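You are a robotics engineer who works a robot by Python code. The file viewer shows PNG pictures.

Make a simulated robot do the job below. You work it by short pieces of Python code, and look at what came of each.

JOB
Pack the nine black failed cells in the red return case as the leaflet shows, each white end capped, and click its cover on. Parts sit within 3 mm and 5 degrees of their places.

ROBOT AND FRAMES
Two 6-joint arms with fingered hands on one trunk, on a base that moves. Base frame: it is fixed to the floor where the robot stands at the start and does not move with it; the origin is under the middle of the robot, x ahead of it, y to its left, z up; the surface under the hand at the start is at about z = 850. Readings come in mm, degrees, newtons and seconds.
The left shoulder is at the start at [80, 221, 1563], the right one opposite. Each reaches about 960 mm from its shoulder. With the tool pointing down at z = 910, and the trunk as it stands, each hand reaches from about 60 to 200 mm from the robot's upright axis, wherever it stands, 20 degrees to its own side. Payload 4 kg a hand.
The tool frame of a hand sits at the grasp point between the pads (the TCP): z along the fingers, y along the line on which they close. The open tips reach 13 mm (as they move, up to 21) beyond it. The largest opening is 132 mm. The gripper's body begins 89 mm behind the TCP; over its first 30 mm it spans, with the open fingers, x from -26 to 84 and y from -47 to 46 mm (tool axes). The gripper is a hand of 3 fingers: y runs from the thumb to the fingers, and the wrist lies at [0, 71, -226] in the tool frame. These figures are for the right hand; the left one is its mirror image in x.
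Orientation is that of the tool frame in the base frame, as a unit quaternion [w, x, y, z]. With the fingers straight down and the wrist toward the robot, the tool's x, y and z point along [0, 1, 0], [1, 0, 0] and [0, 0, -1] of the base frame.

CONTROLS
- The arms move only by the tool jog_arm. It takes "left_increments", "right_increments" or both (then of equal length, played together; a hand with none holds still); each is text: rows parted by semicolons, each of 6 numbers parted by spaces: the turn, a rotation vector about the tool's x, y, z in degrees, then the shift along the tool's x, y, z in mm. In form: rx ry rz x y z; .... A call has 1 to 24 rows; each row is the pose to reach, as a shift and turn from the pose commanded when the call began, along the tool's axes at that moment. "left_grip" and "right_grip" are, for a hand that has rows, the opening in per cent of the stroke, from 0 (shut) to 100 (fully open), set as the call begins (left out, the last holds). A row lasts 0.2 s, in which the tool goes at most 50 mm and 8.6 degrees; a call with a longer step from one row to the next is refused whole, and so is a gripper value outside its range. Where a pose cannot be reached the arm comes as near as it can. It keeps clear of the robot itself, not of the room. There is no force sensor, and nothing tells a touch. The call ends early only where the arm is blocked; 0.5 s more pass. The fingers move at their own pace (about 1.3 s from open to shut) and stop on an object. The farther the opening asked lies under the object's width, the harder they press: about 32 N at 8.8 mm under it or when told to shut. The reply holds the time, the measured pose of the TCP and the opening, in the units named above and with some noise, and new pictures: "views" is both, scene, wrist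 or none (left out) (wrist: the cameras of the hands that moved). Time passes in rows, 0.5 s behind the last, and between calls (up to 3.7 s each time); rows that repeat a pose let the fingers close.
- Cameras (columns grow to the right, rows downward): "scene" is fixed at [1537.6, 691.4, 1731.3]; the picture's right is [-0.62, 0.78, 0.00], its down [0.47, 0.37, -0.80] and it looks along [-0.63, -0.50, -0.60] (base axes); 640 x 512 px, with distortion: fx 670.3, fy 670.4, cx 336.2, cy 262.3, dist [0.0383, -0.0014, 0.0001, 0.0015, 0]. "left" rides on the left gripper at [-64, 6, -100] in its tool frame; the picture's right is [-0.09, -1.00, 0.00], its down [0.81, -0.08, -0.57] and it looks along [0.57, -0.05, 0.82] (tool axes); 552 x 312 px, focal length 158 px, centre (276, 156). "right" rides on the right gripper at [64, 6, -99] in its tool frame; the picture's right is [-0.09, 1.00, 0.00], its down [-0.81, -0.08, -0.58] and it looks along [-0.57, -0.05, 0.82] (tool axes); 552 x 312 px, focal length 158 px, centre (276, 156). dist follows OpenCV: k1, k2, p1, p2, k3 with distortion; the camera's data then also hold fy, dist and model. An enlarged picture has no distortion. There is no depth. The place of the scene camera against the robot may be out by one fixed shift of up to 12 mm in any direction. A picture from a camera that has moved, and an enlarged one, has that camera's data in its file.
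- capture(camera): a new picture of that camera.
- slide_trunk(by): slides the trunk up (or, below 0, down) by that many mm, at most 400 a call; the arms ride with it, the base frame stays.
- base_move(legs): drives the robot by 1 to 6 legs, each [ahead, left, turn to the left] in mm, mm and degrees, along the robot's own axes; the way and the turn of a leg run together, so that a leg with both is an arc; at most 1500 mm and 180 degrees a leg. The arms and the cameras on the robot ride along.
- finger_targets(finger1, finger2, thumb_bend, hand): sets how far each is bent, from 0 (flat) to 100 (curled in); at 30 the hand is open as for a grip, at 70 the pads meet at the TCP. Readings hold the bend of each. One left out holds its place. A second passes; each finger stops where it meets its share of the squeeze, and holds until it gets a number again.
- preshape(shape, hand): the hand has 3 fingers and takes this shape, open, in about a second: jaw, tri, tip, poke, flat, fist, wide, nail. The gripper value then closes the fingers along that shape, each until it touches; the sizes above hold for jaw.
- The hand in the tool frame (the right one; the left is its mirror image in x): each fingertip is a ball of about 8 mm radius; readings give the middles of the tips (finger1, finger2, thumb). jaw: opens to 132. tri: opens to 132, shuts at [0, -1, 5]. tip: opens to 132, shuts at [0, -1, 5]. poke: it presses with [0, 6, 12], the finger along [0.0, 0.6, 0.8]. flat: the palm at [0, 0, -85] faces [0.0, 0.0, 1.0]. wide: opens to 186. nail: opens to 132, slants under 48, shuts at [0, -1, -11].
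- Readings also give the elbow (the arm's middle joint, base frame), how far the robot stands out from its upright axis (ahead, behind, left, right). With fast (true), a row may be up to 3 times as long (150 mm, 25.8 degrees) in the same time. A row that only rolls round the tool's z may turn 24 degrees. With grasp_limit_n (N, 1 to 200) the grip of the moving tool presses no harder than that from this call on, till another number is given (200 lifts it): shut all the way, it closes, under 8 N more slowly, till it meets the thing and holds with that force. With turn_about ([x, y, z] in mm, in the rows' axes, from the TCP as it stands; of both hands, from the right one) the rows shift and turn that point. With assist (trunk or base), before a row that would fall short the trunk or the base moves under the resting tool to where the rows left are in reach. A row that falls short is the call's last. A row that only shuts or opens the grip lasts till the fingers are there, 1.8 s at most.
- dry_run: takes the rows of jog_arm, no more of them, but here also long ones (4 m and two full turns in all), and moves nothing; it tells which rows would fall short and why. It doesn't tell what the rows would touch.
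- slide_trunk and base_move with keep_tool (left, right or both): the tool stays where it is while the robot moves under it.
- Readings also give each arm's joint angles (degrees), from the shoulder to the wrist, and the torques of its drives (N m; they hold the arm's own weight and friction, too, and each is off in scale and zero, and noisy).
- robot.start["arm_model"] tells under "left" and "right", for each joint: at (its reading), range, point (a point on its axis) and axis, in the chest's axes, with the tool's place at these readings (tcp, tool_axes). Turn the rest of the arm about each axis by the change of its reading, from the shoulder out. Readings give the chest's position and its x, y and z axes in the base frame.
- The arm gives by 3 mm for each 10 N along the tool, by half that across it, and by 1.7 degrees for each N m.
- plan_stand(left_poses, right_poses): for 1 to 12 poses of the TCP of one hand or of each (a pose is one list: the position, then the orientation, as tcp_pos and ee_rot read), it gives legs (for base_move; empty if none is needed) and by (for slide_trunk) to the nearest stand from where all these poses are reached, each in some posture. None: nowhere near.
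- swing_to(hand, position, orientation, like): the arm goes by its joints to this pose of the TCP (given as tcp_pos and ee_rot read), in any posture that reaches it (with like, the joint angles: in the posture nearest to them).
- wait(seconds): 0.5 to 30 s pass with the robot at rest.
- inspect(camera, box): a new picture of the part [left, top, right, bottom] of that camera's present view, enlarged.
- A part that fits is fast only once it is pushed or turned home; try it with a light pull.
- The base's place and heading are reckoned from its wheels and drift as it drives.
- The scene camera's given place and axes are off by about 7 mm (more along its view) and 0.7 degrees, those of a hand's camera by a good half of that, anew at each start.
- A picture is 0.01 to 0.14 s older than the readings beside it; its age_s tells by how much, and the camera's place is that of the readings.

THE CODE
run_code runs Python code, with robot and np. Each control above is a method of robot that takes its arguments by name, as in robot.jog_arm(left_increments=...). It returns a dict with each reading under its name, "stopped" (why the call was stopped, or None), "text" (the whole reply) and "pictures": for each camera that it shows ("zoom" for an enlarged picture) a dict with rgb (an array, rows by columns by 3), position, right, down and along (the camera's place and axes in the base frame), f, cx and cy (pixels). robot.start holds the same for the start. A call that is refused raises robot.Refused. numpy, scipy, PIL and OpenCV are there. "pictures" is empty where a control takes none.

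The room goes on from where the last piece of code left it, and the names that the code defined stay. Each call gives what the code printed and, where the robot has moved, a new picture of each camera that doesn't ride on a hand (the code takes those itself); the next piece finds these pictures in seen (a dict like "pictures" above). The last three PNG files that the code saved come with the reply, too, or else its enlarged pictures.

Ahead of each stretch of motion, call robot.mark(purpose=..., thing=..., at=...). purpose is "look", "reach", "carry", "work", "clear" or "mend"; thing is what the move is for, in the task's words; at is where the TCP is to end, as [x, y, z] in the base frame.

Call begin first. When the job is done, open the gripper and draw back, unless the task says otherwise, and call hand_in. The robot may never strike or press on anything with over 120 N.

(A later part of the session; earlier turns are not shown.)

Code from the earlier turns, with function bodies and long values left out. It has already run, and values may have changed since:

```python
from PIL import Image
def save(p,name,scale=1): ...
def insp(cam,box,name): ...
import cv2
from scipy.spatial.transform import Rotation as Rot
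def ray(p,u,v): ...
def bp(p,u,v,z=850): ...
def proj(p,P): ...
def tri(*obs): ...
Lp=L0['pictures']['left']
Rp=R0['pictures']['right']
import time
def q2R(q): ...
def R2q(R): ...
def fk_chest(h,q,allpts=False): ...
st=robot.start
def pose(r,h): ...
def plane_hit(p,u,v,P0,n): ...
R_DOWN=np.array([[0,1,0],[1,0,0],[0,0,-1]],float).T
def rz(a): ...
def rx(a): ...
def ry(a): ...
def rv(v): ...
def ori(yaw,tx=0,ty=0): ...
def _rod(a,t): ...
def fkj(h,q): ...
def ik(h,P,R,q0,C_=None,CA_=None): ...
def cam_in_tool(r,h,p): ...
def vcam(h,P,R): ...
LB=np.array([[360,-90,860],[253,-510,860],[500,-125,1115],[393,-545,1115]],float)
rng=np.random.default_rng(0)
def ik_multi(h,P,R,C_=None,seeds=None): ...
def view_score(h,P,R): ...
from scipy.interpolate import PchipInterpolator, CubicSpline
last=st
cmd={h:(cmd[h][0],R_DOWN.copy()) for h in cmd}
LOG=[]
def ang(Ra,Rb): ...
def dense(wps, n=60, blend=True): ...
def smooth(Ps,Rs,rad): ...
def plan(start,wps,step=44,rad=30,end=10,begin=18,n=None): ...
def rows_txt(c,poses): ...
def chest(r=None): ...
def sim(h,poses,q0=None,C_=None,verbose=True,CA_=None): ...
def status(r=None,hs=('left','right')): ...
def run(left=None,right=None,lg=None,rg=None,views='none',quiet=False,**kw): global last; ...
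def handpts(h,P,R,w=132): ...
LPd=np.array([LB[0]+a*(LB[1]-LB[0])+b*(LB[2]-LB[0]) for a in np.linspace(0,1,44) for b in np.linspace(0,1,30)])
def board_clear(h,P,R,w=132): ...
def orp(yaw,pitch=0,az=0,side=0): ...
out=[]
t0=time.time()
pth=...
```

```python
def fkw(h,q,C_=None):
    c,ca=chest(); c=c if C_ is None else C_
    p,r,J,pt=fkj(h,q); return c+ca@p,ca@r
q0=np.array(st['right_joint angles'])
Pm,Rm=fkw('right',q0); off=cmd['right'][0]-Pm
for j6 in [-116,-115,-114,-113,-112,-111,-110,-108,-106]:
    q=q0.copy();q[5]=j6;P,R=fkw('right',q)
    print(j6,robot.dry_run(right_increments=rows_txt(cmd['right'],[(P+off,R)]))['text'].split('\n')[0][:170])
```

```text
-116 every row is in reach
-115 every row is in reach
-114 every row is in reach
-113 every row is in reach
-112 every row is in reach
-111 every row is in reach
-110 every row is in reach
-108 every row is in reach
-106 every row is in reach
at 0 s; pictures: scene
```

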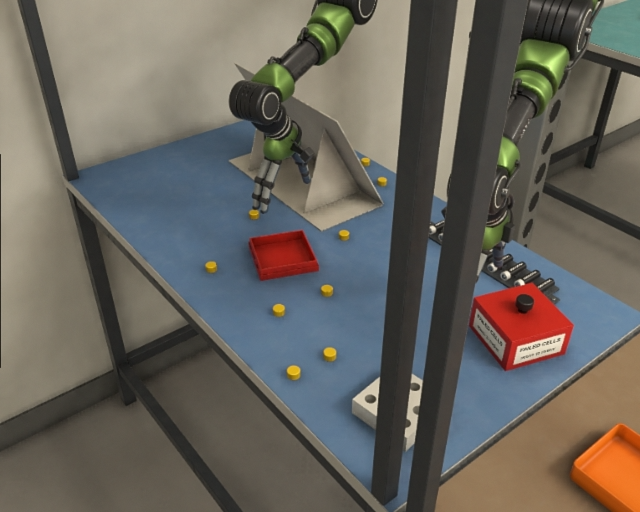

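```python
def jplan(h,qs,endpose=None,start=None,q0=None,C_=None,**kw):
    start=start or cmd[h]
    q0=np.array(last[h+'_joint angles'] if q0 is None else q0,float)
    Q=np.array([q0]+list(qs))
    d=np.r_[0,np.cumsum(np.linalg.norm(np.diff(Q,axis=0),axis=1))]
    f=PchipInterpolator(d/d[-1],Q)
    P0,R0_=fkw(h,q0,C_); dP=start[0]-P0; dw=Rot.from_matrix(start[1]@R0_.T).as_rotvec()
    if endpose is not None:
        P1,R1=fkw(h,Q[-1],C_); eP=endpose[0]-P1; ew=Rot.from_matrix(endpose[1]@R1.T).as_rotvec()
    else: eP=np.zeros(3);ew=np.zeros(3)
    w=[]
    for s in np.linspace(0,1,41)[1:]:
        P,R=fkw(h,f(s),C_); w.append((P+dP*(1-s)+eP*s,Rot.from_rotvec(dw*(1-s)+ew*s).as_matrix()@R))
    kw.setdefault('rad',0)
    return plan(start,w,**kw)
E=(np.array([280,-235,1040.]),orp(92,20))
qE=ik('right',*E,[-25,-40,0,136,-45,-95,-64])[0]
q1=ik('right',[600,-10,1015],orp(30,36),[-25,23,0,72,-12,-108,0])[0]
q2=ik('right',[440,10,1020],orp(68,42),[-46,2,0,100,-37,-108,-20])[0]
q3=ik('right',[320,-85,1035],orp(85,37),[-53,-20,0,120,-44,-108,-36])[0]
print(q1,q2,q3,qE)
pth=jplan('right',[q1,q2,q3,qE],E)
o=sim('right',pth)
print([round(board_clear('right',*p)) for p in pth])
print(robot.dry_run(right_increments=rows_txt(cmd['right'],pth[:24]))['text'])
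```

```text
[ -29.3   18.9    0.    79.5  -17.  -107.1    1.7] [ -52.3   -1.2    0.   100.4  -42.8 -112.4  -14. ] [ -62.   -22.9    0.   121.8  -49.  -117.8  -25.9] [-24.9 -39.9   0.  136.2 -44.8 -95.3 -64.5]
[ 642.6 -144.3  984.9] [  -7.5   46.1    0.    30.6    2.8 -112.1    6.1] 3 elb [ 373.9 -181.6 1330.8] wr [ 695.4 -139.5 1215.3]
[ 655.1 -121.9  987.1] [ -10.4   41.5    0.    40.5    0.6 -110.9    5.9] 4 elb [ 352.1 -170.3 1307.5] wr [ 679.9 -110.3 1221.9]
[660.2 -96.5 992. ] [ -13.8   36.8    0.    49.9   -2.3 -109.4    5.4] 6 elb [ 327.4 -159.5 1285.7] wr [ 656.9  -78.7 1227.8]
[656.2 -69.8 998.7] [ -17.6   32.     0.    58.7   -5.8 -108.1    4.7] 7 elb [ 300.1 -150.2 1265.6] wr [ 626.5  -46.5 1232.1]
[ 642.1  -43.2 1005.7] [ -22.    27.1    0.    67.2   -9.9 -107.1    3.6] 8 elb [ 269.4 -143.7 1246.7] wr [ 588.3  -15.  1234.1]
[ 616.9  -19.3 1011.1] [ -26.8   21.8    0.    75.2  -14.7 -106.7    2.3] 8 elb [ 235.4 -141.5 1229.2] wr [ 542.5   13.9 1233. ]
[ 584.9   -1.2 1013.8] [ -31.9   16.8    0.    81.8  -20.  -106.9    0.5] 8 elb [ 202.5 -143.7 1215.3] wr [ 494.4   38.1 1228.6]
[ 554.8   10.3 1015. ] [ -36.7   13.     0.    86.1  -25.5 -107.7   -2.1] 7 elb [ 177.  -147.9 1206.4] wr [ 452.8   57.3 1223. ]
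[ 525.3   17.2 1016. ] [ -41.2    9.5    0.    89.7  -31.  -108.7   -5.1] 6 elb [ 154.8 -154.6 1199.8] wr [ 413.4   71.7 1217. ]
[ 494.1   19.2 1017.1] [ -45.7    5.9    0.    93.3  -36.4 -110.    -8.6] 5 elb [ 133.  -165.8 1194.2] wr [ 373.3   80.1 1210.9]
[ 457.9   14.5 1018.2] [ -50.3    1.2    0.    97.8  -41.2 -111.5  -12.5] 3 elb [ 109.4 -184.7 1189.3] wr [ 329.2   79.6 1205.5]
[ 418.9   -0.6 1019.3] [ -54.2   -4.5    0.   103.6  -44.3 -113.1  -16. ] 2 elb [  84.9 -213.2 1186.6] wr [ 286.1   65.5 1203.4]
[ 383.6  -23.3 1022.5] [ -57.4  -10.3    0.   109.5  -46.4 -114.8  -18.8] 0 elb [  63.8 -245.4 1187.7] wr [ 249.1   44.  1204.9]
[ 352.   -50.7 1028. ] [ -60.   -16.3    0.   115.4  -48.  -116.4  -21.5] -1 elb [  45.7 -279.5 1192.7] wr [ 217.4   18.2 1209.7]
[ 323.9  -81.6 1033.8] [ -61.7  -22.2    0.   121.1  -49.  -117.5  -25.4] -3 elb [  29.5 -313.9 1201.8] wr [ 192.5  -11.2 1217.2]
[ 302.7 -117.7 1036.9] [ -59.9  -28.     0.   126.3  -49.  -116.4  -32.4] -1 elb [   8.5 -343.5 1214.5] wr [ 180.9  -46.  1226.4]
[ 290.1 -157.7 1041.3] [ -53.3  -33.4    0.   131.1  -48.6 -112.4  -41.2] 3 elb [ -24.4 -360.4 1229.4] wr [ 181.   -84.4 1237.7]
[ 282.8 -194.1 1043.6] [ -42.8  -37.4    0.   134.5  -47.5 -106.   -51.1] 9 elb [ -65.1 -354.2 1242.4] wr [ 187.6 -120.7 1247.1]
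[ 280.1 -220.  1042.3] [-32.1 -39.3   0.  135.9 -46.  -99.6 -59.4] 11 elb [ -96.4 -330.6 1249.1] wr [ 195.2 -148.  1250.8]
[ 280. -235. 1040.] [-24.9 -39.9   0.  136.2 -44.8 -95.3 -64.5] 11 elb [-111.6 -309.1 1251.2] wr [ 200.5 -164.3 1251.1]
[88, 85, 81, 76, 72, 71, 76, 77, 69, 64, 46, 37, 52, 74, 92, 102, 105, 104, 100, 95]
right hand would fall short: row 14, 15, 16 (row 14: joint 5 at its end (1 is at the shoulder); short by 34.0 mm and 3.0 degrees; another posture of the arm reaches the last pose; with assist the robot looks for a place from which the rows are in reach)
right fingertips at the last pose, as now bent (base frame): [[265.0, -162.0, 1032.0], [288.0, -161.0, 1040.0], [281.0, -310.0, 1039.0]]
at 0 s; pictures: scene
```

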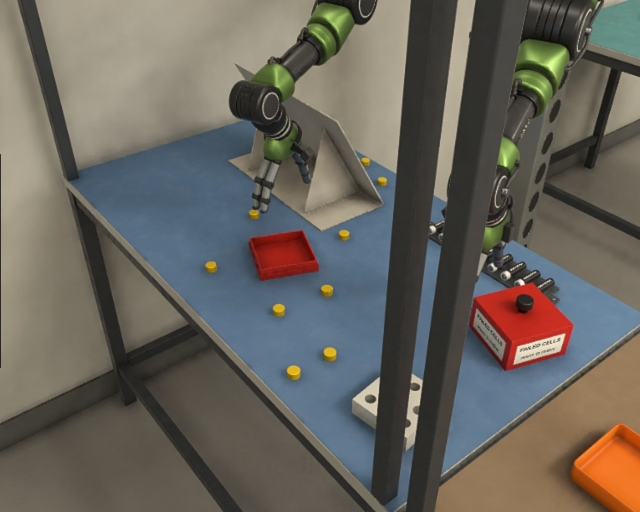

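```python
q2[5]=-106;q3=np.array([-52,-23,0,122,-46,-107,-33.])
pth=jplan('right',[q1,q2,q3,qE],E)
o=sim('right',pth,verbose=False)
cl=[round(board_clear('right',*p)) for p in pth];print(cl,[round(x[1]) for x in o]);print(np.array([p[0] for p in pth]))
d=robot.dry_run(right_increments=rows_txt(cmd['right'],pth[:24]))['text'];print(d)
if d.startswith('every') and min(cl)>30:
    robot.mark(purpose='look',thing='leaflet',at=list(map(float,E[0])))
    r=run(right=pth,views='wrist')
    R1=r['pictures']['right'];save(R1,'r.png',2)
```

```text
[87, 83, 78, 73, 70, 71, 80, 87, 88, 88, 76, 40, 22, 38, 56, 70, 79, 86, 92, 95] [2, 4, 5, 6, 7, 8, 9, 9, 9, 9, 9, 9, 9, 8, 8, 9, 12, 13, 12, 11]
[[ 642.  -143.   985.4]
 [ 653.  -119.1  988.1]
 [ 656.3  -92.8  993.2]
 [ 650.8  -65.6  999.8]
 [ 635.7  -39.1 1006.6]
 [ 610.3  -15.3 1011.8]
 [ 580.5    5.1 1014.8]
 [ 553.4   23.4 1017.5]
 [ 526.8   38.1 1020.3]
 [ 499.4   46.4 1022.9]
 [ 469.2   41.6 1024.4]
 [ 440.4   10.6 1022.4]
 [ 412.7  -22.6 1022.1]
 [ 384.   -55.  1024. ]
 [ 353.8  -85.9 1026.4]
 [ 328.2 -120.3 1028.9]
 [ 311.1 -159.8 1033.8]
 [ 297.3 -195.8 1038. ]
 [ 286.8 -220.9 1039.8]
 [ 280.  -235.  1040. ]]
every row is in reach
right fingertips at the last pose, as now bent (base frame): [[265.0, -162.0, 1032.0], [288.0, -161.0, 1040.0], [281.0, -310.0, 1039.0]]
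at 0 s; pictures: scene
```

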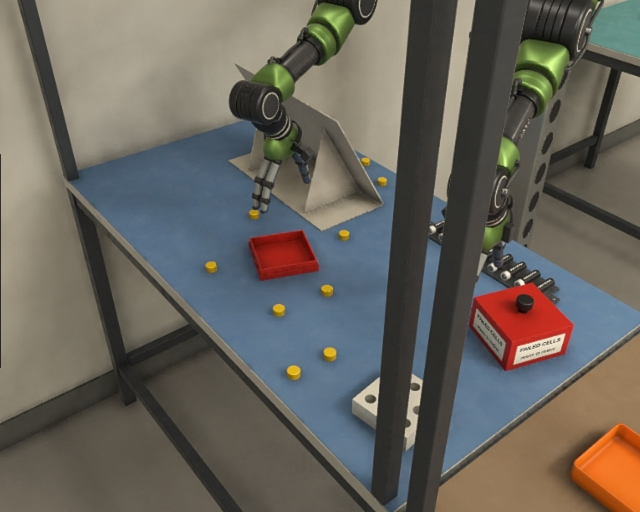

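```python
q3=np.array([-61,-20,0,116,-48,-107,-24.])
pth=jplan('right',[q1,q2,q3,qE],E)
o=sim('right',pth,verbose=False)
cl=[round(board_clear('right',*p)) for p in pth];print(cl,[round(x[1]) for x in o]);print(np.array([p[0] for p in pth]))
d=robot.dry_run(right_increments=rows_txt(cmd['right'],pth[:24]))['text'];print(d)
PICS=[]
def keep(r,h,tag):
    p=dict(r['pictures'][h]);p['tcp']=pose(r,h) if h+'_tcp_pos' in r else pose(last,h);p['tag']=tag;p['h']=h;PICS.append(p);return p
Lp['tcp']=pose(st,'left');Rp['tcp']=pose(st,'right');Lp['h']='left';Rp['h']='right'
if d.startswith('every') and min(cl)>40:
    robot.mark(purpose='look',thing='leaflet',at=list(map(float,E[0])))
    r=run(right=pth[:9],views='wrist')
    R1=keep(r,'right','mid');save(R1,'r1.png',2)
```

```text
[87, 83, 78, 73, 70, 72, 79, 81, 77, 74, 65, 47, 42, 57, 69, 76, 82, 88, 93, 95] [2, 4, 5, 6, 7, 8, 9, 9, 9, 9, 9, 9, 9, 8, 9, 10, 13, 14, 12, 11]
[[ 642.2 -142.7  985.5]
 [ 653.2 -118.4  988.2]
 [ 656.3  -91.6  993.5]
 [ 650.2  -64.  1000.2]
 [ 634.3  -37.2 1007. ]
 [ 607.7  -13.5 1012.1]
 [ 578.3    4.4 1015.4]
 [ 552.5   17.6 1018.6]
 [ 526.7   27.5 1021.5]
 [ 498.3   33.3 1023.7]
 [ 463.4   32.1 1024. ]
 [ 422.8   17.6 1019.8]
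 [ 386.3   -6.3 1015.6]
 [ 354.6  -36.4 1014.3]
 [ 330.9  -73.1 1016.6]
 [ 315.  -113.8 1021.5]
 [ 302.3 -155.3 1027.7]
 [ 291.4 -193.  1033.8]
 [ 284.  -219.6 1037.9]
 [ 280.  -235.  1040. ]]
every row is in reach
right fingertips at the last pose, as now bent (base frame): [[265.0, -162.0, 1032.0], [288.0, -161.0, 1040.0], [281.0, -310.0, 1039.0]]
t 3.0 stopped None chest [3.2, 1.2, 1564.0] base [-0.1, 2.3, -0.1]
right [ 523.7   26.3 1023.8] err [-3.  -1.2  2.3] [ 0.2  0.1 -0.1] w 132.0 q [-43.0, 7.7, 0.0, 92.6, -32.7, -106.8, -5.9]
at 3 s; pictures: scene, r1.png
```

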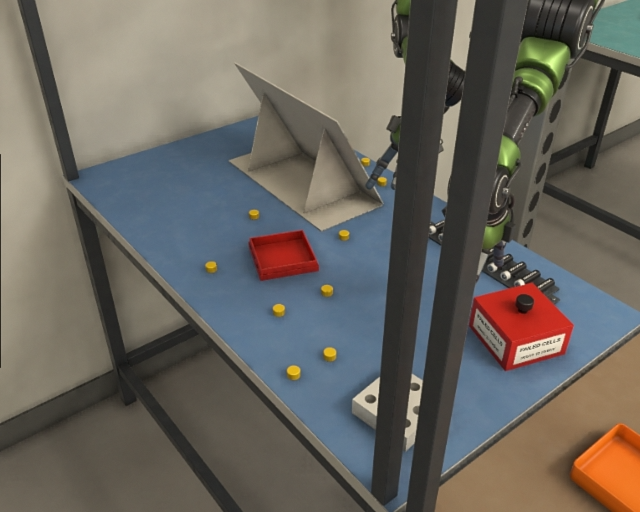

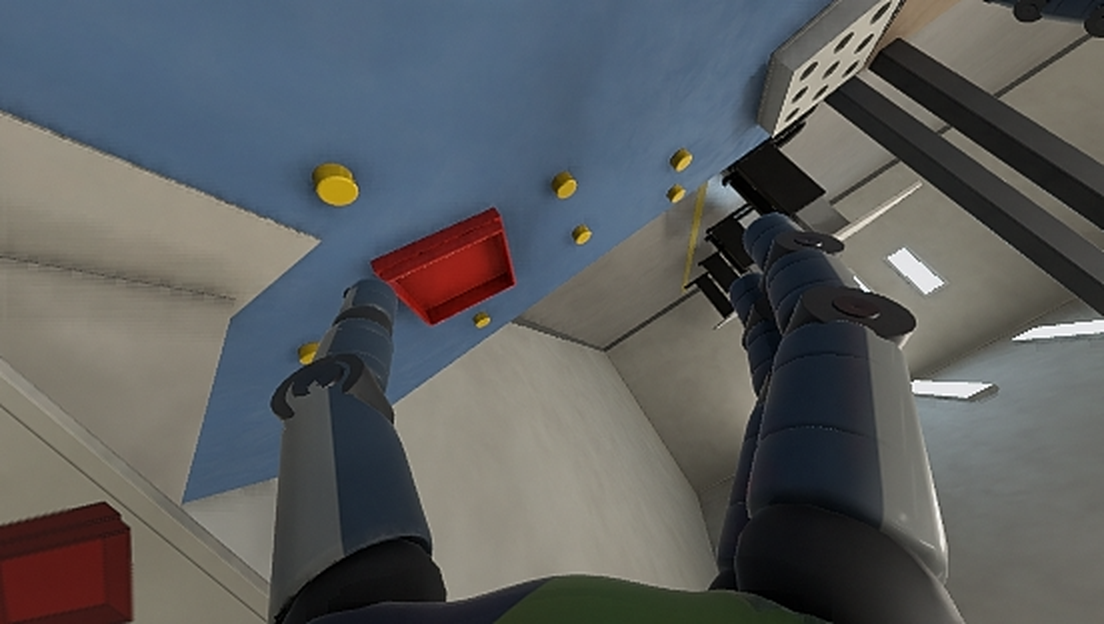

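```python
def hires(cam,k=3,box=None,tag=''):
    W,H=(640,512) if cam=='scene' else (552,312)
    x0,y0,x1,y1=box or (0,0,W,H)
    w,h=W/k,H/k
    nx=int(np.ceil((x1-x0)/w-1e-6));ny=int(np.ceil((y1-y0)/h-1e-6))
    tiles=[]
    for j in range(ny):
        for i in range(nx):
            l=min(x0+i*w,W-w);t=min(y0+j*h,H-h)
            r=robot.inspect(camera=cam,box=[int(round(l)),int(round(t)),int(round(l+w)),int(round(t+h))]);tiles.append(r['pictures']['zoom'])
    f0=670.3 if cam=='scene' else 158.4;cx0,cy0=(336.2,262.3) if cam=='scene' else (276,156)
    F=f0*k;CX=(cx0-x0)*k;CY=(cy0-y0)*k;Wo=int((x1-x0)*k);Ho=int((y1-y0)*k)
    acc=np.zeros((Ho,Wo,3),np.float32);wt=np.zeros((Ho,Wo),np.float32)
    for t in tiles:
        s=F/t['f'];M=np.array([[s,0,CX-s*t['cx']+.5*s-.5],[0,s,CY-s*t['cy']+.5*s-.5]])
        im=cv2.warpAffine(t['rgb'].astype(np.float32),M,(Wo,Ho),flags=cv2.INTER_LINEAR,borderMode=cv2.BORDER_REPLICATE)
        m=cv2.warpAffine(np.ones(t['rgb'].shape[:2],np.float32),M,(Wo,Ho),flags=cv2.INTER_LINEAR)+1e-6
        acc+=im*m[...,None];wt+=m
    p=dict(rgb=np.clip(acc/wt[...,None],0,255).astype(np.uint8),f=F,cx=CX,cy=CY,h=cam,tag=tag)
    p['position']=np.mean([t['position'] for t in tiles],0)
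    M=np.mean([[t['right'],t['down'],t['along']] for t in tiles],0);U,_,Vt=np.linalg.svd(M);M=U@Vt
    p['right'],p['down'],p['along']=M
    if cam!='scene': p['tcp']=pose(last,cam)
    p['_t']=[{a:b for a,b in t.items() if a!='rgb'} for t in tiles]
    PICS.append(p);return p
H1=hires('right',3,tag='mid');print(H1['_t'][:3]);save(H1,'h1.png')
HL0=hires('left',3,tag='left0');save(HL0,'hl0.png')
r=run(right=pth[9:],views='wrist')
R2=keep(r,'right','leaf')
H2=hires('right',3,tag='leaf');Image.fromarray(H2['rgb'][::-1,::-1]).save('h2.png')
```

```text
[{'position': array([ 419. ,   68.1, 1065.4]), 'right': array([0.5, 0.7, 0.5]), 'down': array([ 0.1, -0.6,  0.8]), 'along': array([ 0.9, -0.4, -0.3]), 'f': 475.3, 'cx': 828.0, 'cy': 468.0, 'age_s': 0.048}, {'position': array([ 419. ,   68.1, 1065.4]), 'right': array([0.5, 0.7, 0.5]), 'down': array([ 0.1, -0.6,  0.8]), 'along': array([ 0.9, -0.4, -0.3]), 'f': 475.3, 'cx': 276.0, 'cy': 468.0, 'age_s': 0.048}, {'position': array([ 419. ,   68.1, 1065.4]), 'right': array([0.5, 0.7, 0.5]), 'down': array([ 0.1, -0.6,  0.8]), 'along': array([ 0.9, -0.4, -0.3]), 'f': 475.3, 'cx': -276.0, 'cy': 468.0, 'age_s': 0.048}]
t 5.7 stopped None chest [3.9, 0.6, 1562.0] base [-0.1, 2.3, -0.1]
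right [ 277.3 -238.4 1042.1] err [-2.7 -3.4  2.1] [ 0.   0.1 -0. ] w 132.0 q [-24.5, -40.9, 0.0, 137.0, -44.8, -94.9, -64.8]
at 6 s; pictures: scene, h1.png, hl0.png, h2.png
```

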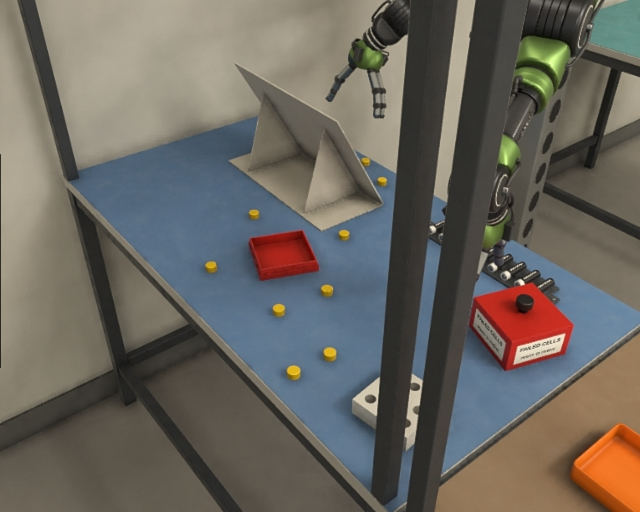

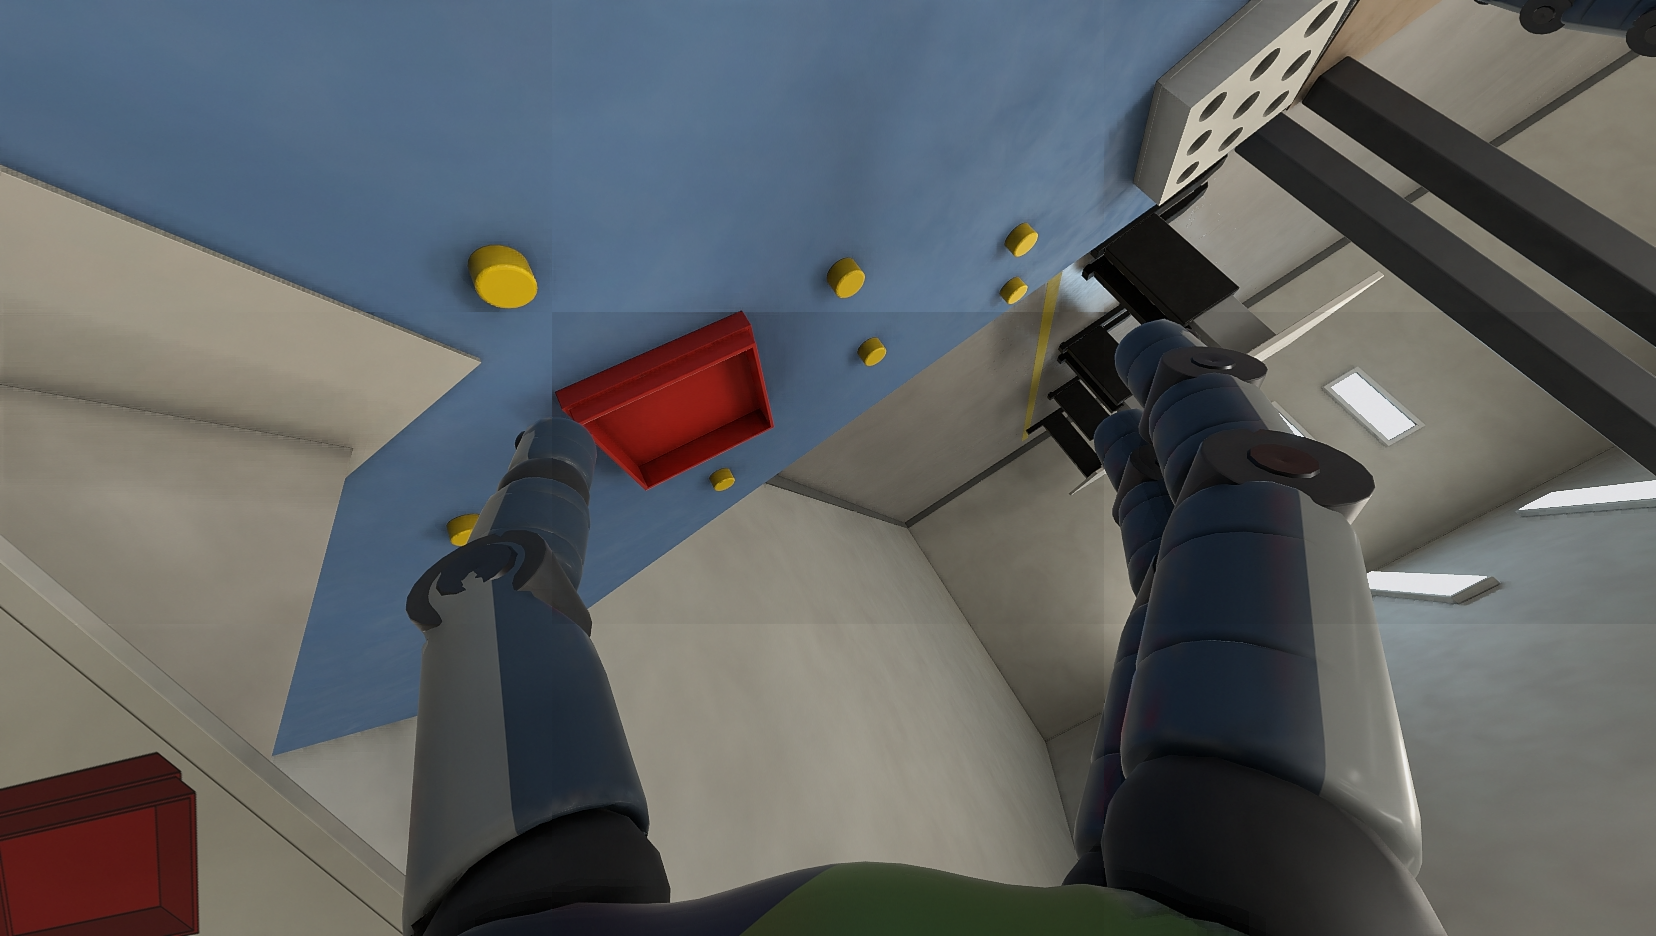

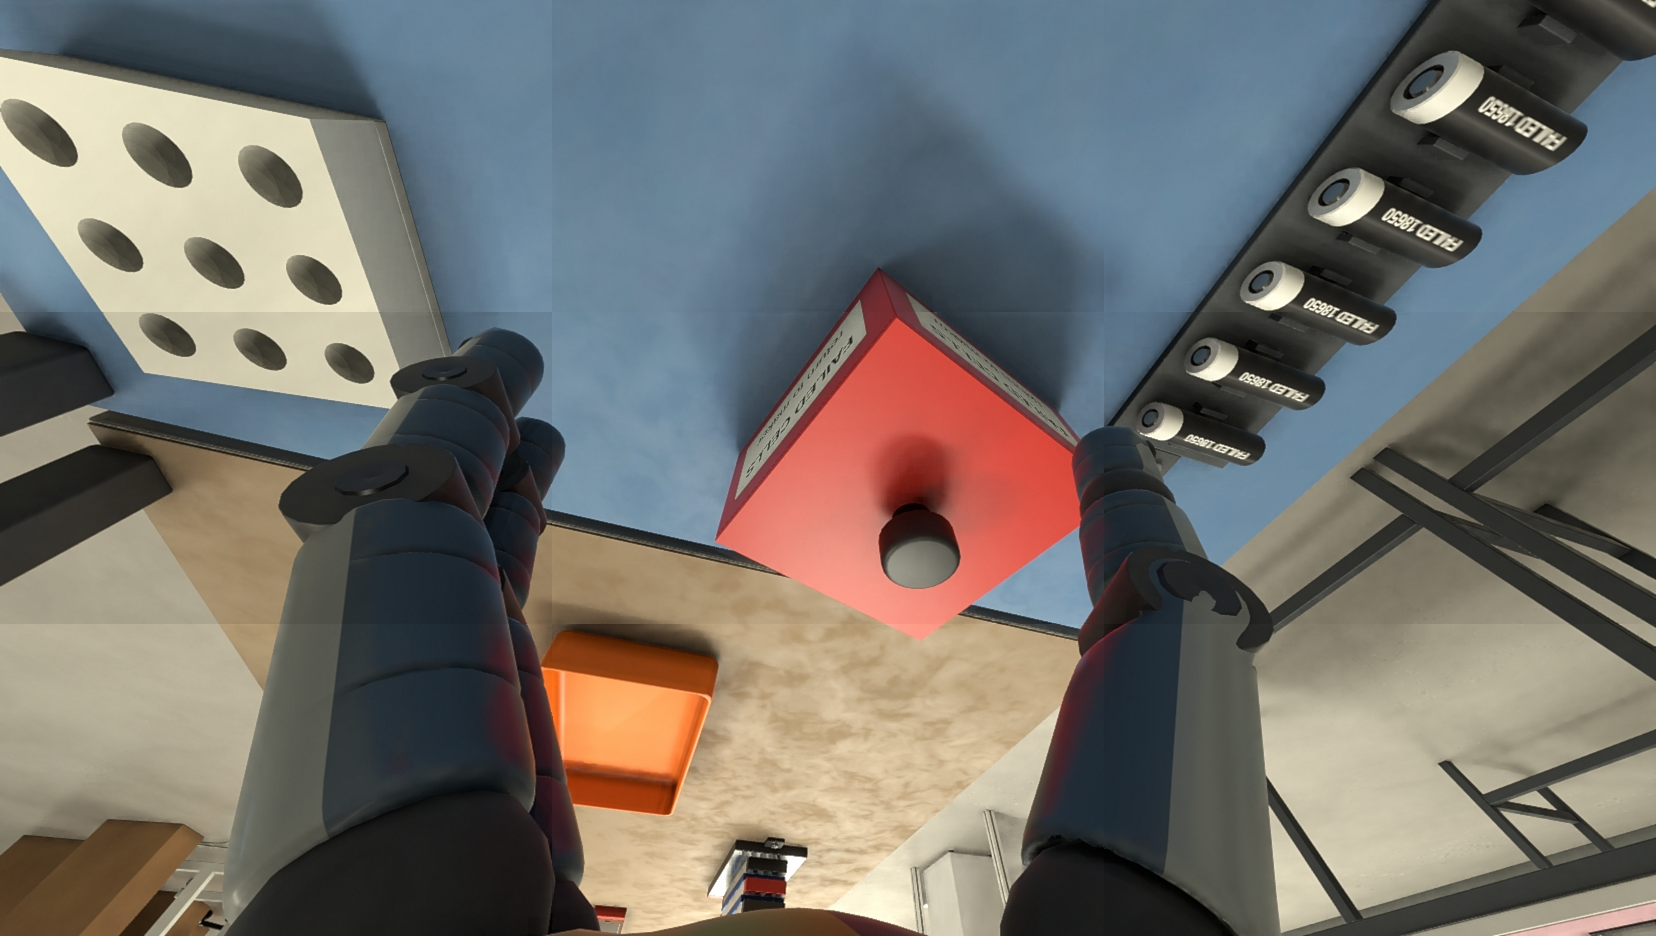

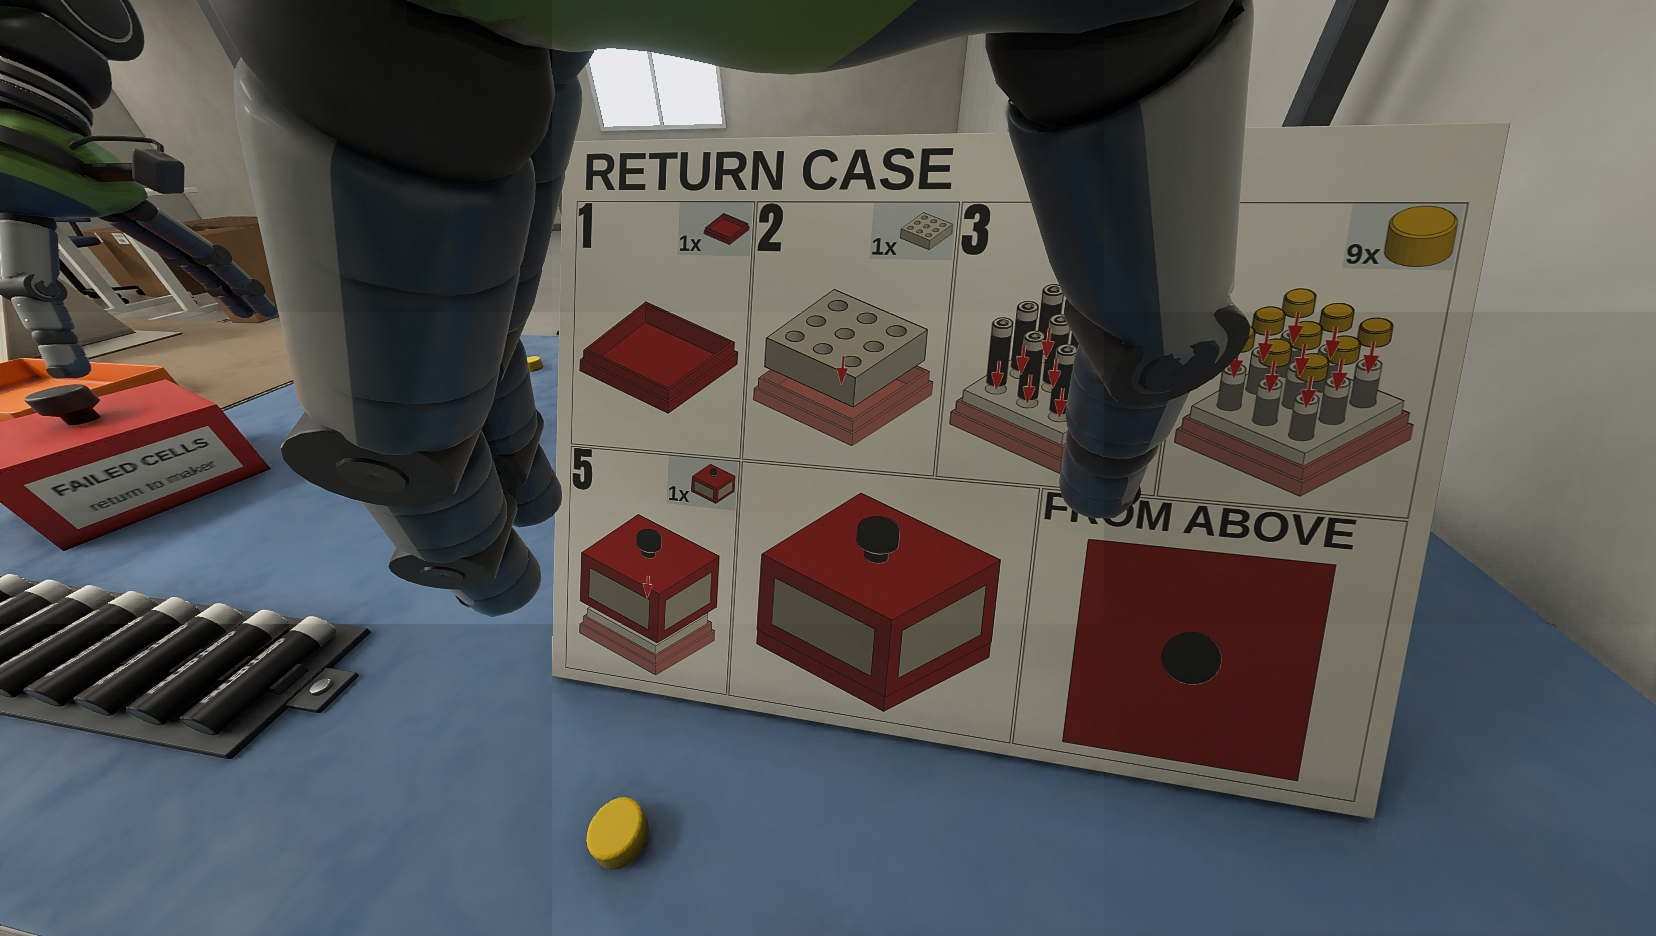

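```python
a=hires('right',6,box=(60,130,244,260));Image.fromarray(a['rgb'][::-1,::-1]).save('a.png')
b=hires('right',6,box=(210,70,394,260));Image.fromarray(b['rgb'][::-1,::-1]).save('b.png')
c=hires('right',6,box=(414,50,552,130));Image.fromarray(c['rgb'][::-1,::-1]).save('c.png')
```

```text
at 6 s; pictures: a.png, b.png, c.png
```

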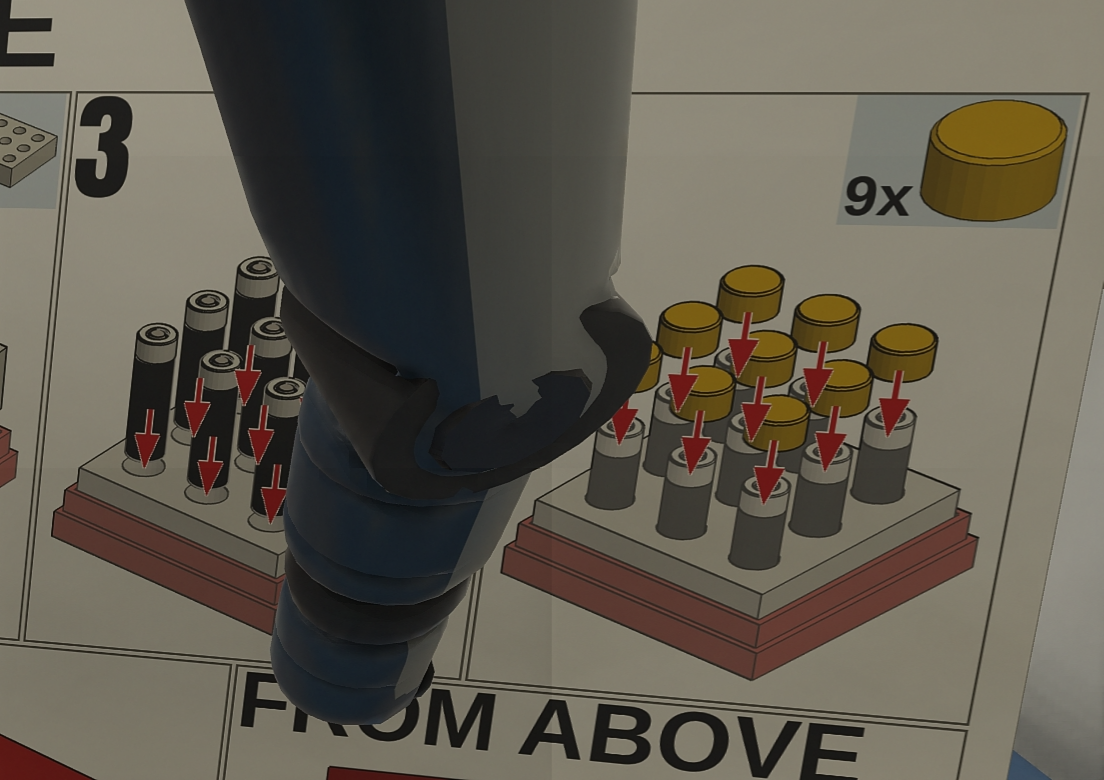

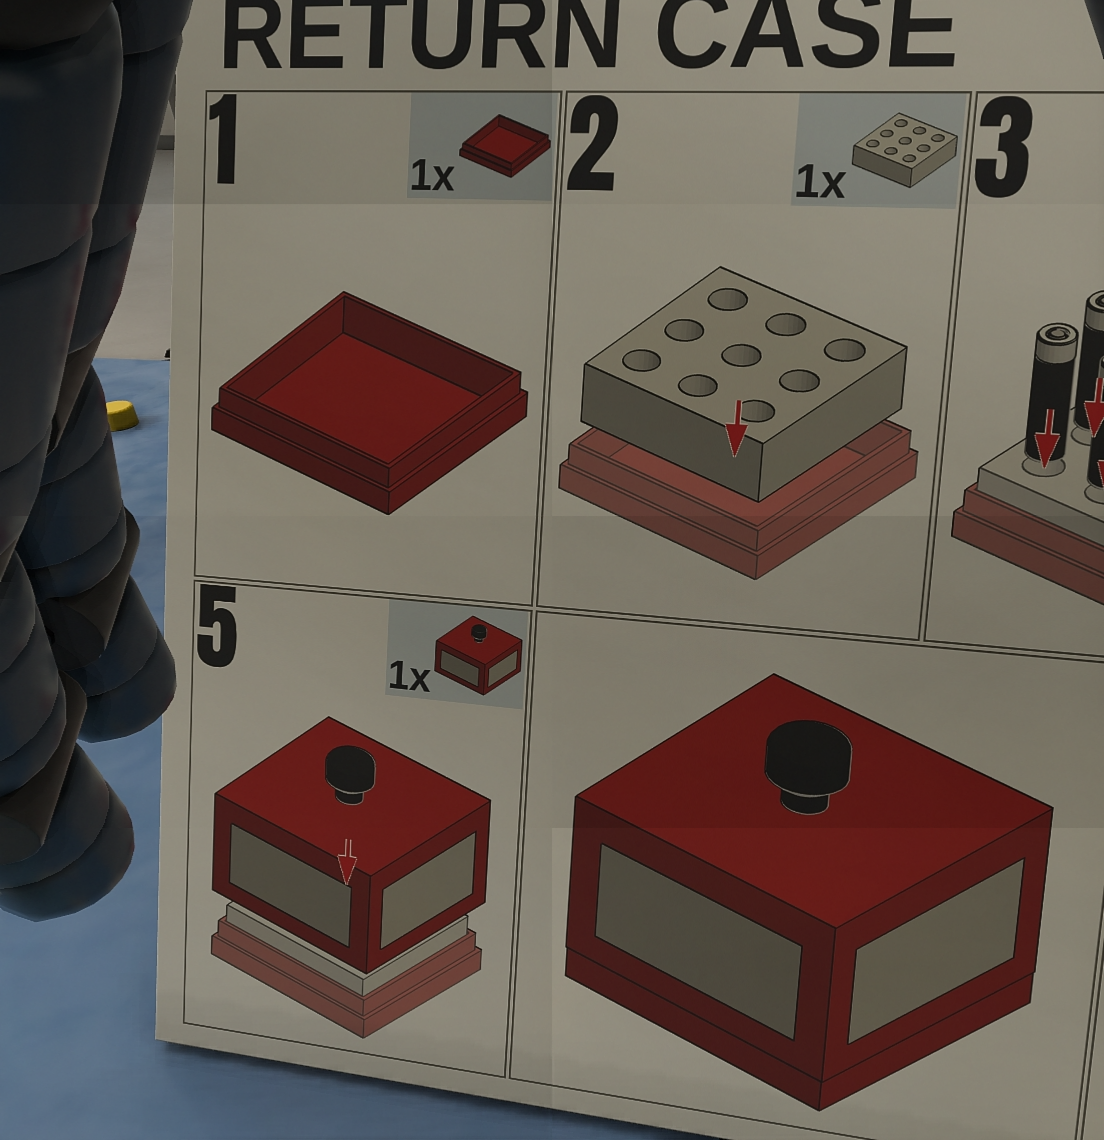

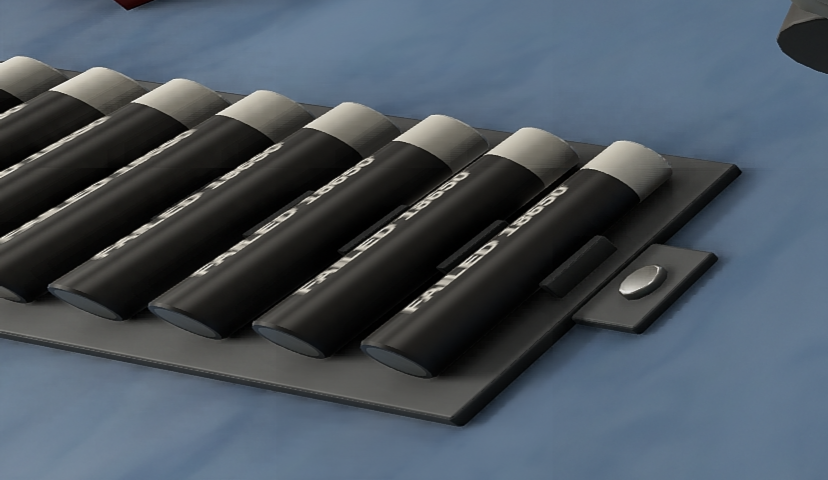

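```python
SH=hires('scene',6,box=(190,50,616,460),tag='s1')
print(SH['rgb'].shape)
def crop(p,box,name=None,scale=1,grid=50,pts=None,gain=1.,lines=None,flip=False):
    x0,y0,x1,y1=[int(v) for v in box]
    H,W=p['rgb'].shape[:2]
    pad=cv2.copyMakeBorder(p['rgb'],max(0,-y0),max(0,y1-H),max(0,-x0),max(0,x1-W),cv2.BORDER_CONSTANT)
    im=pad[y0+max(0,-y0):y1+max(0,-y0),x0+max(0,-x0):x1+max(0,-x0)]
    if gain!=1: im=(255*(im/255.)**(1/gain)).astype(np.uint8)
    im=np.ascontiguousarray(cv2.resize(im,None,fx=scale,fy=scale,interpolation=cv2.INTER_CUBIC))
    T=lambda u,v:(int(round((u-x0)*scale*16-8)),int(round((v-y0)*scale*16-8)))
    if grid:
        for x in range((x0//grid+1)*grid,x1,grid):
            cv2.line(im,(int((x-x0)*scale),0),(int((x-x0)*scale),8),(255,255,0),1);cv2.putText(im,str(x),(int((x-x0)*scale)-14,20),0,.38,(255,255,0),1)
        for y in range((y0//grid+1)*grid,y1,grid):
            cv2.line(im,(0,int((y-y0)*scale)),(8,int((y-y0)*scale)),(255,255,0),1);cv2.putText(im,str(y),(10,int((y-y0)*scale)+4),0,.38,(255,255,0),1)
    if pts is not None:
        for u,v in pts:
            if abs(u)<1e4 and abs(v)<1e4: cv2.circle(im,T(u,v),24,(0,255,0),-1,cv2.LINE_AA,4)
    if lines is not None:
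        for L in lines:
            L=np.asarray(L)
            if np.abs(L).max()<1e4: cv2.polylines(im,[np.array([T(u,v) for u,v in L])],False,(0,255,0),1,cv2.LINE_AA,4)
    if name: Image.fromarray(im).save(name)
    return im
crop(SH,(0,700,1200,1700),'a.png');crop(SH,(1350,950,2500,2000),'b.png');crop(SH,(450,1700,1500,2460),'c.png');
```

```text
(2460, 2556, 3)
at 6 s; pictures: a.png, b.png, c.png
```

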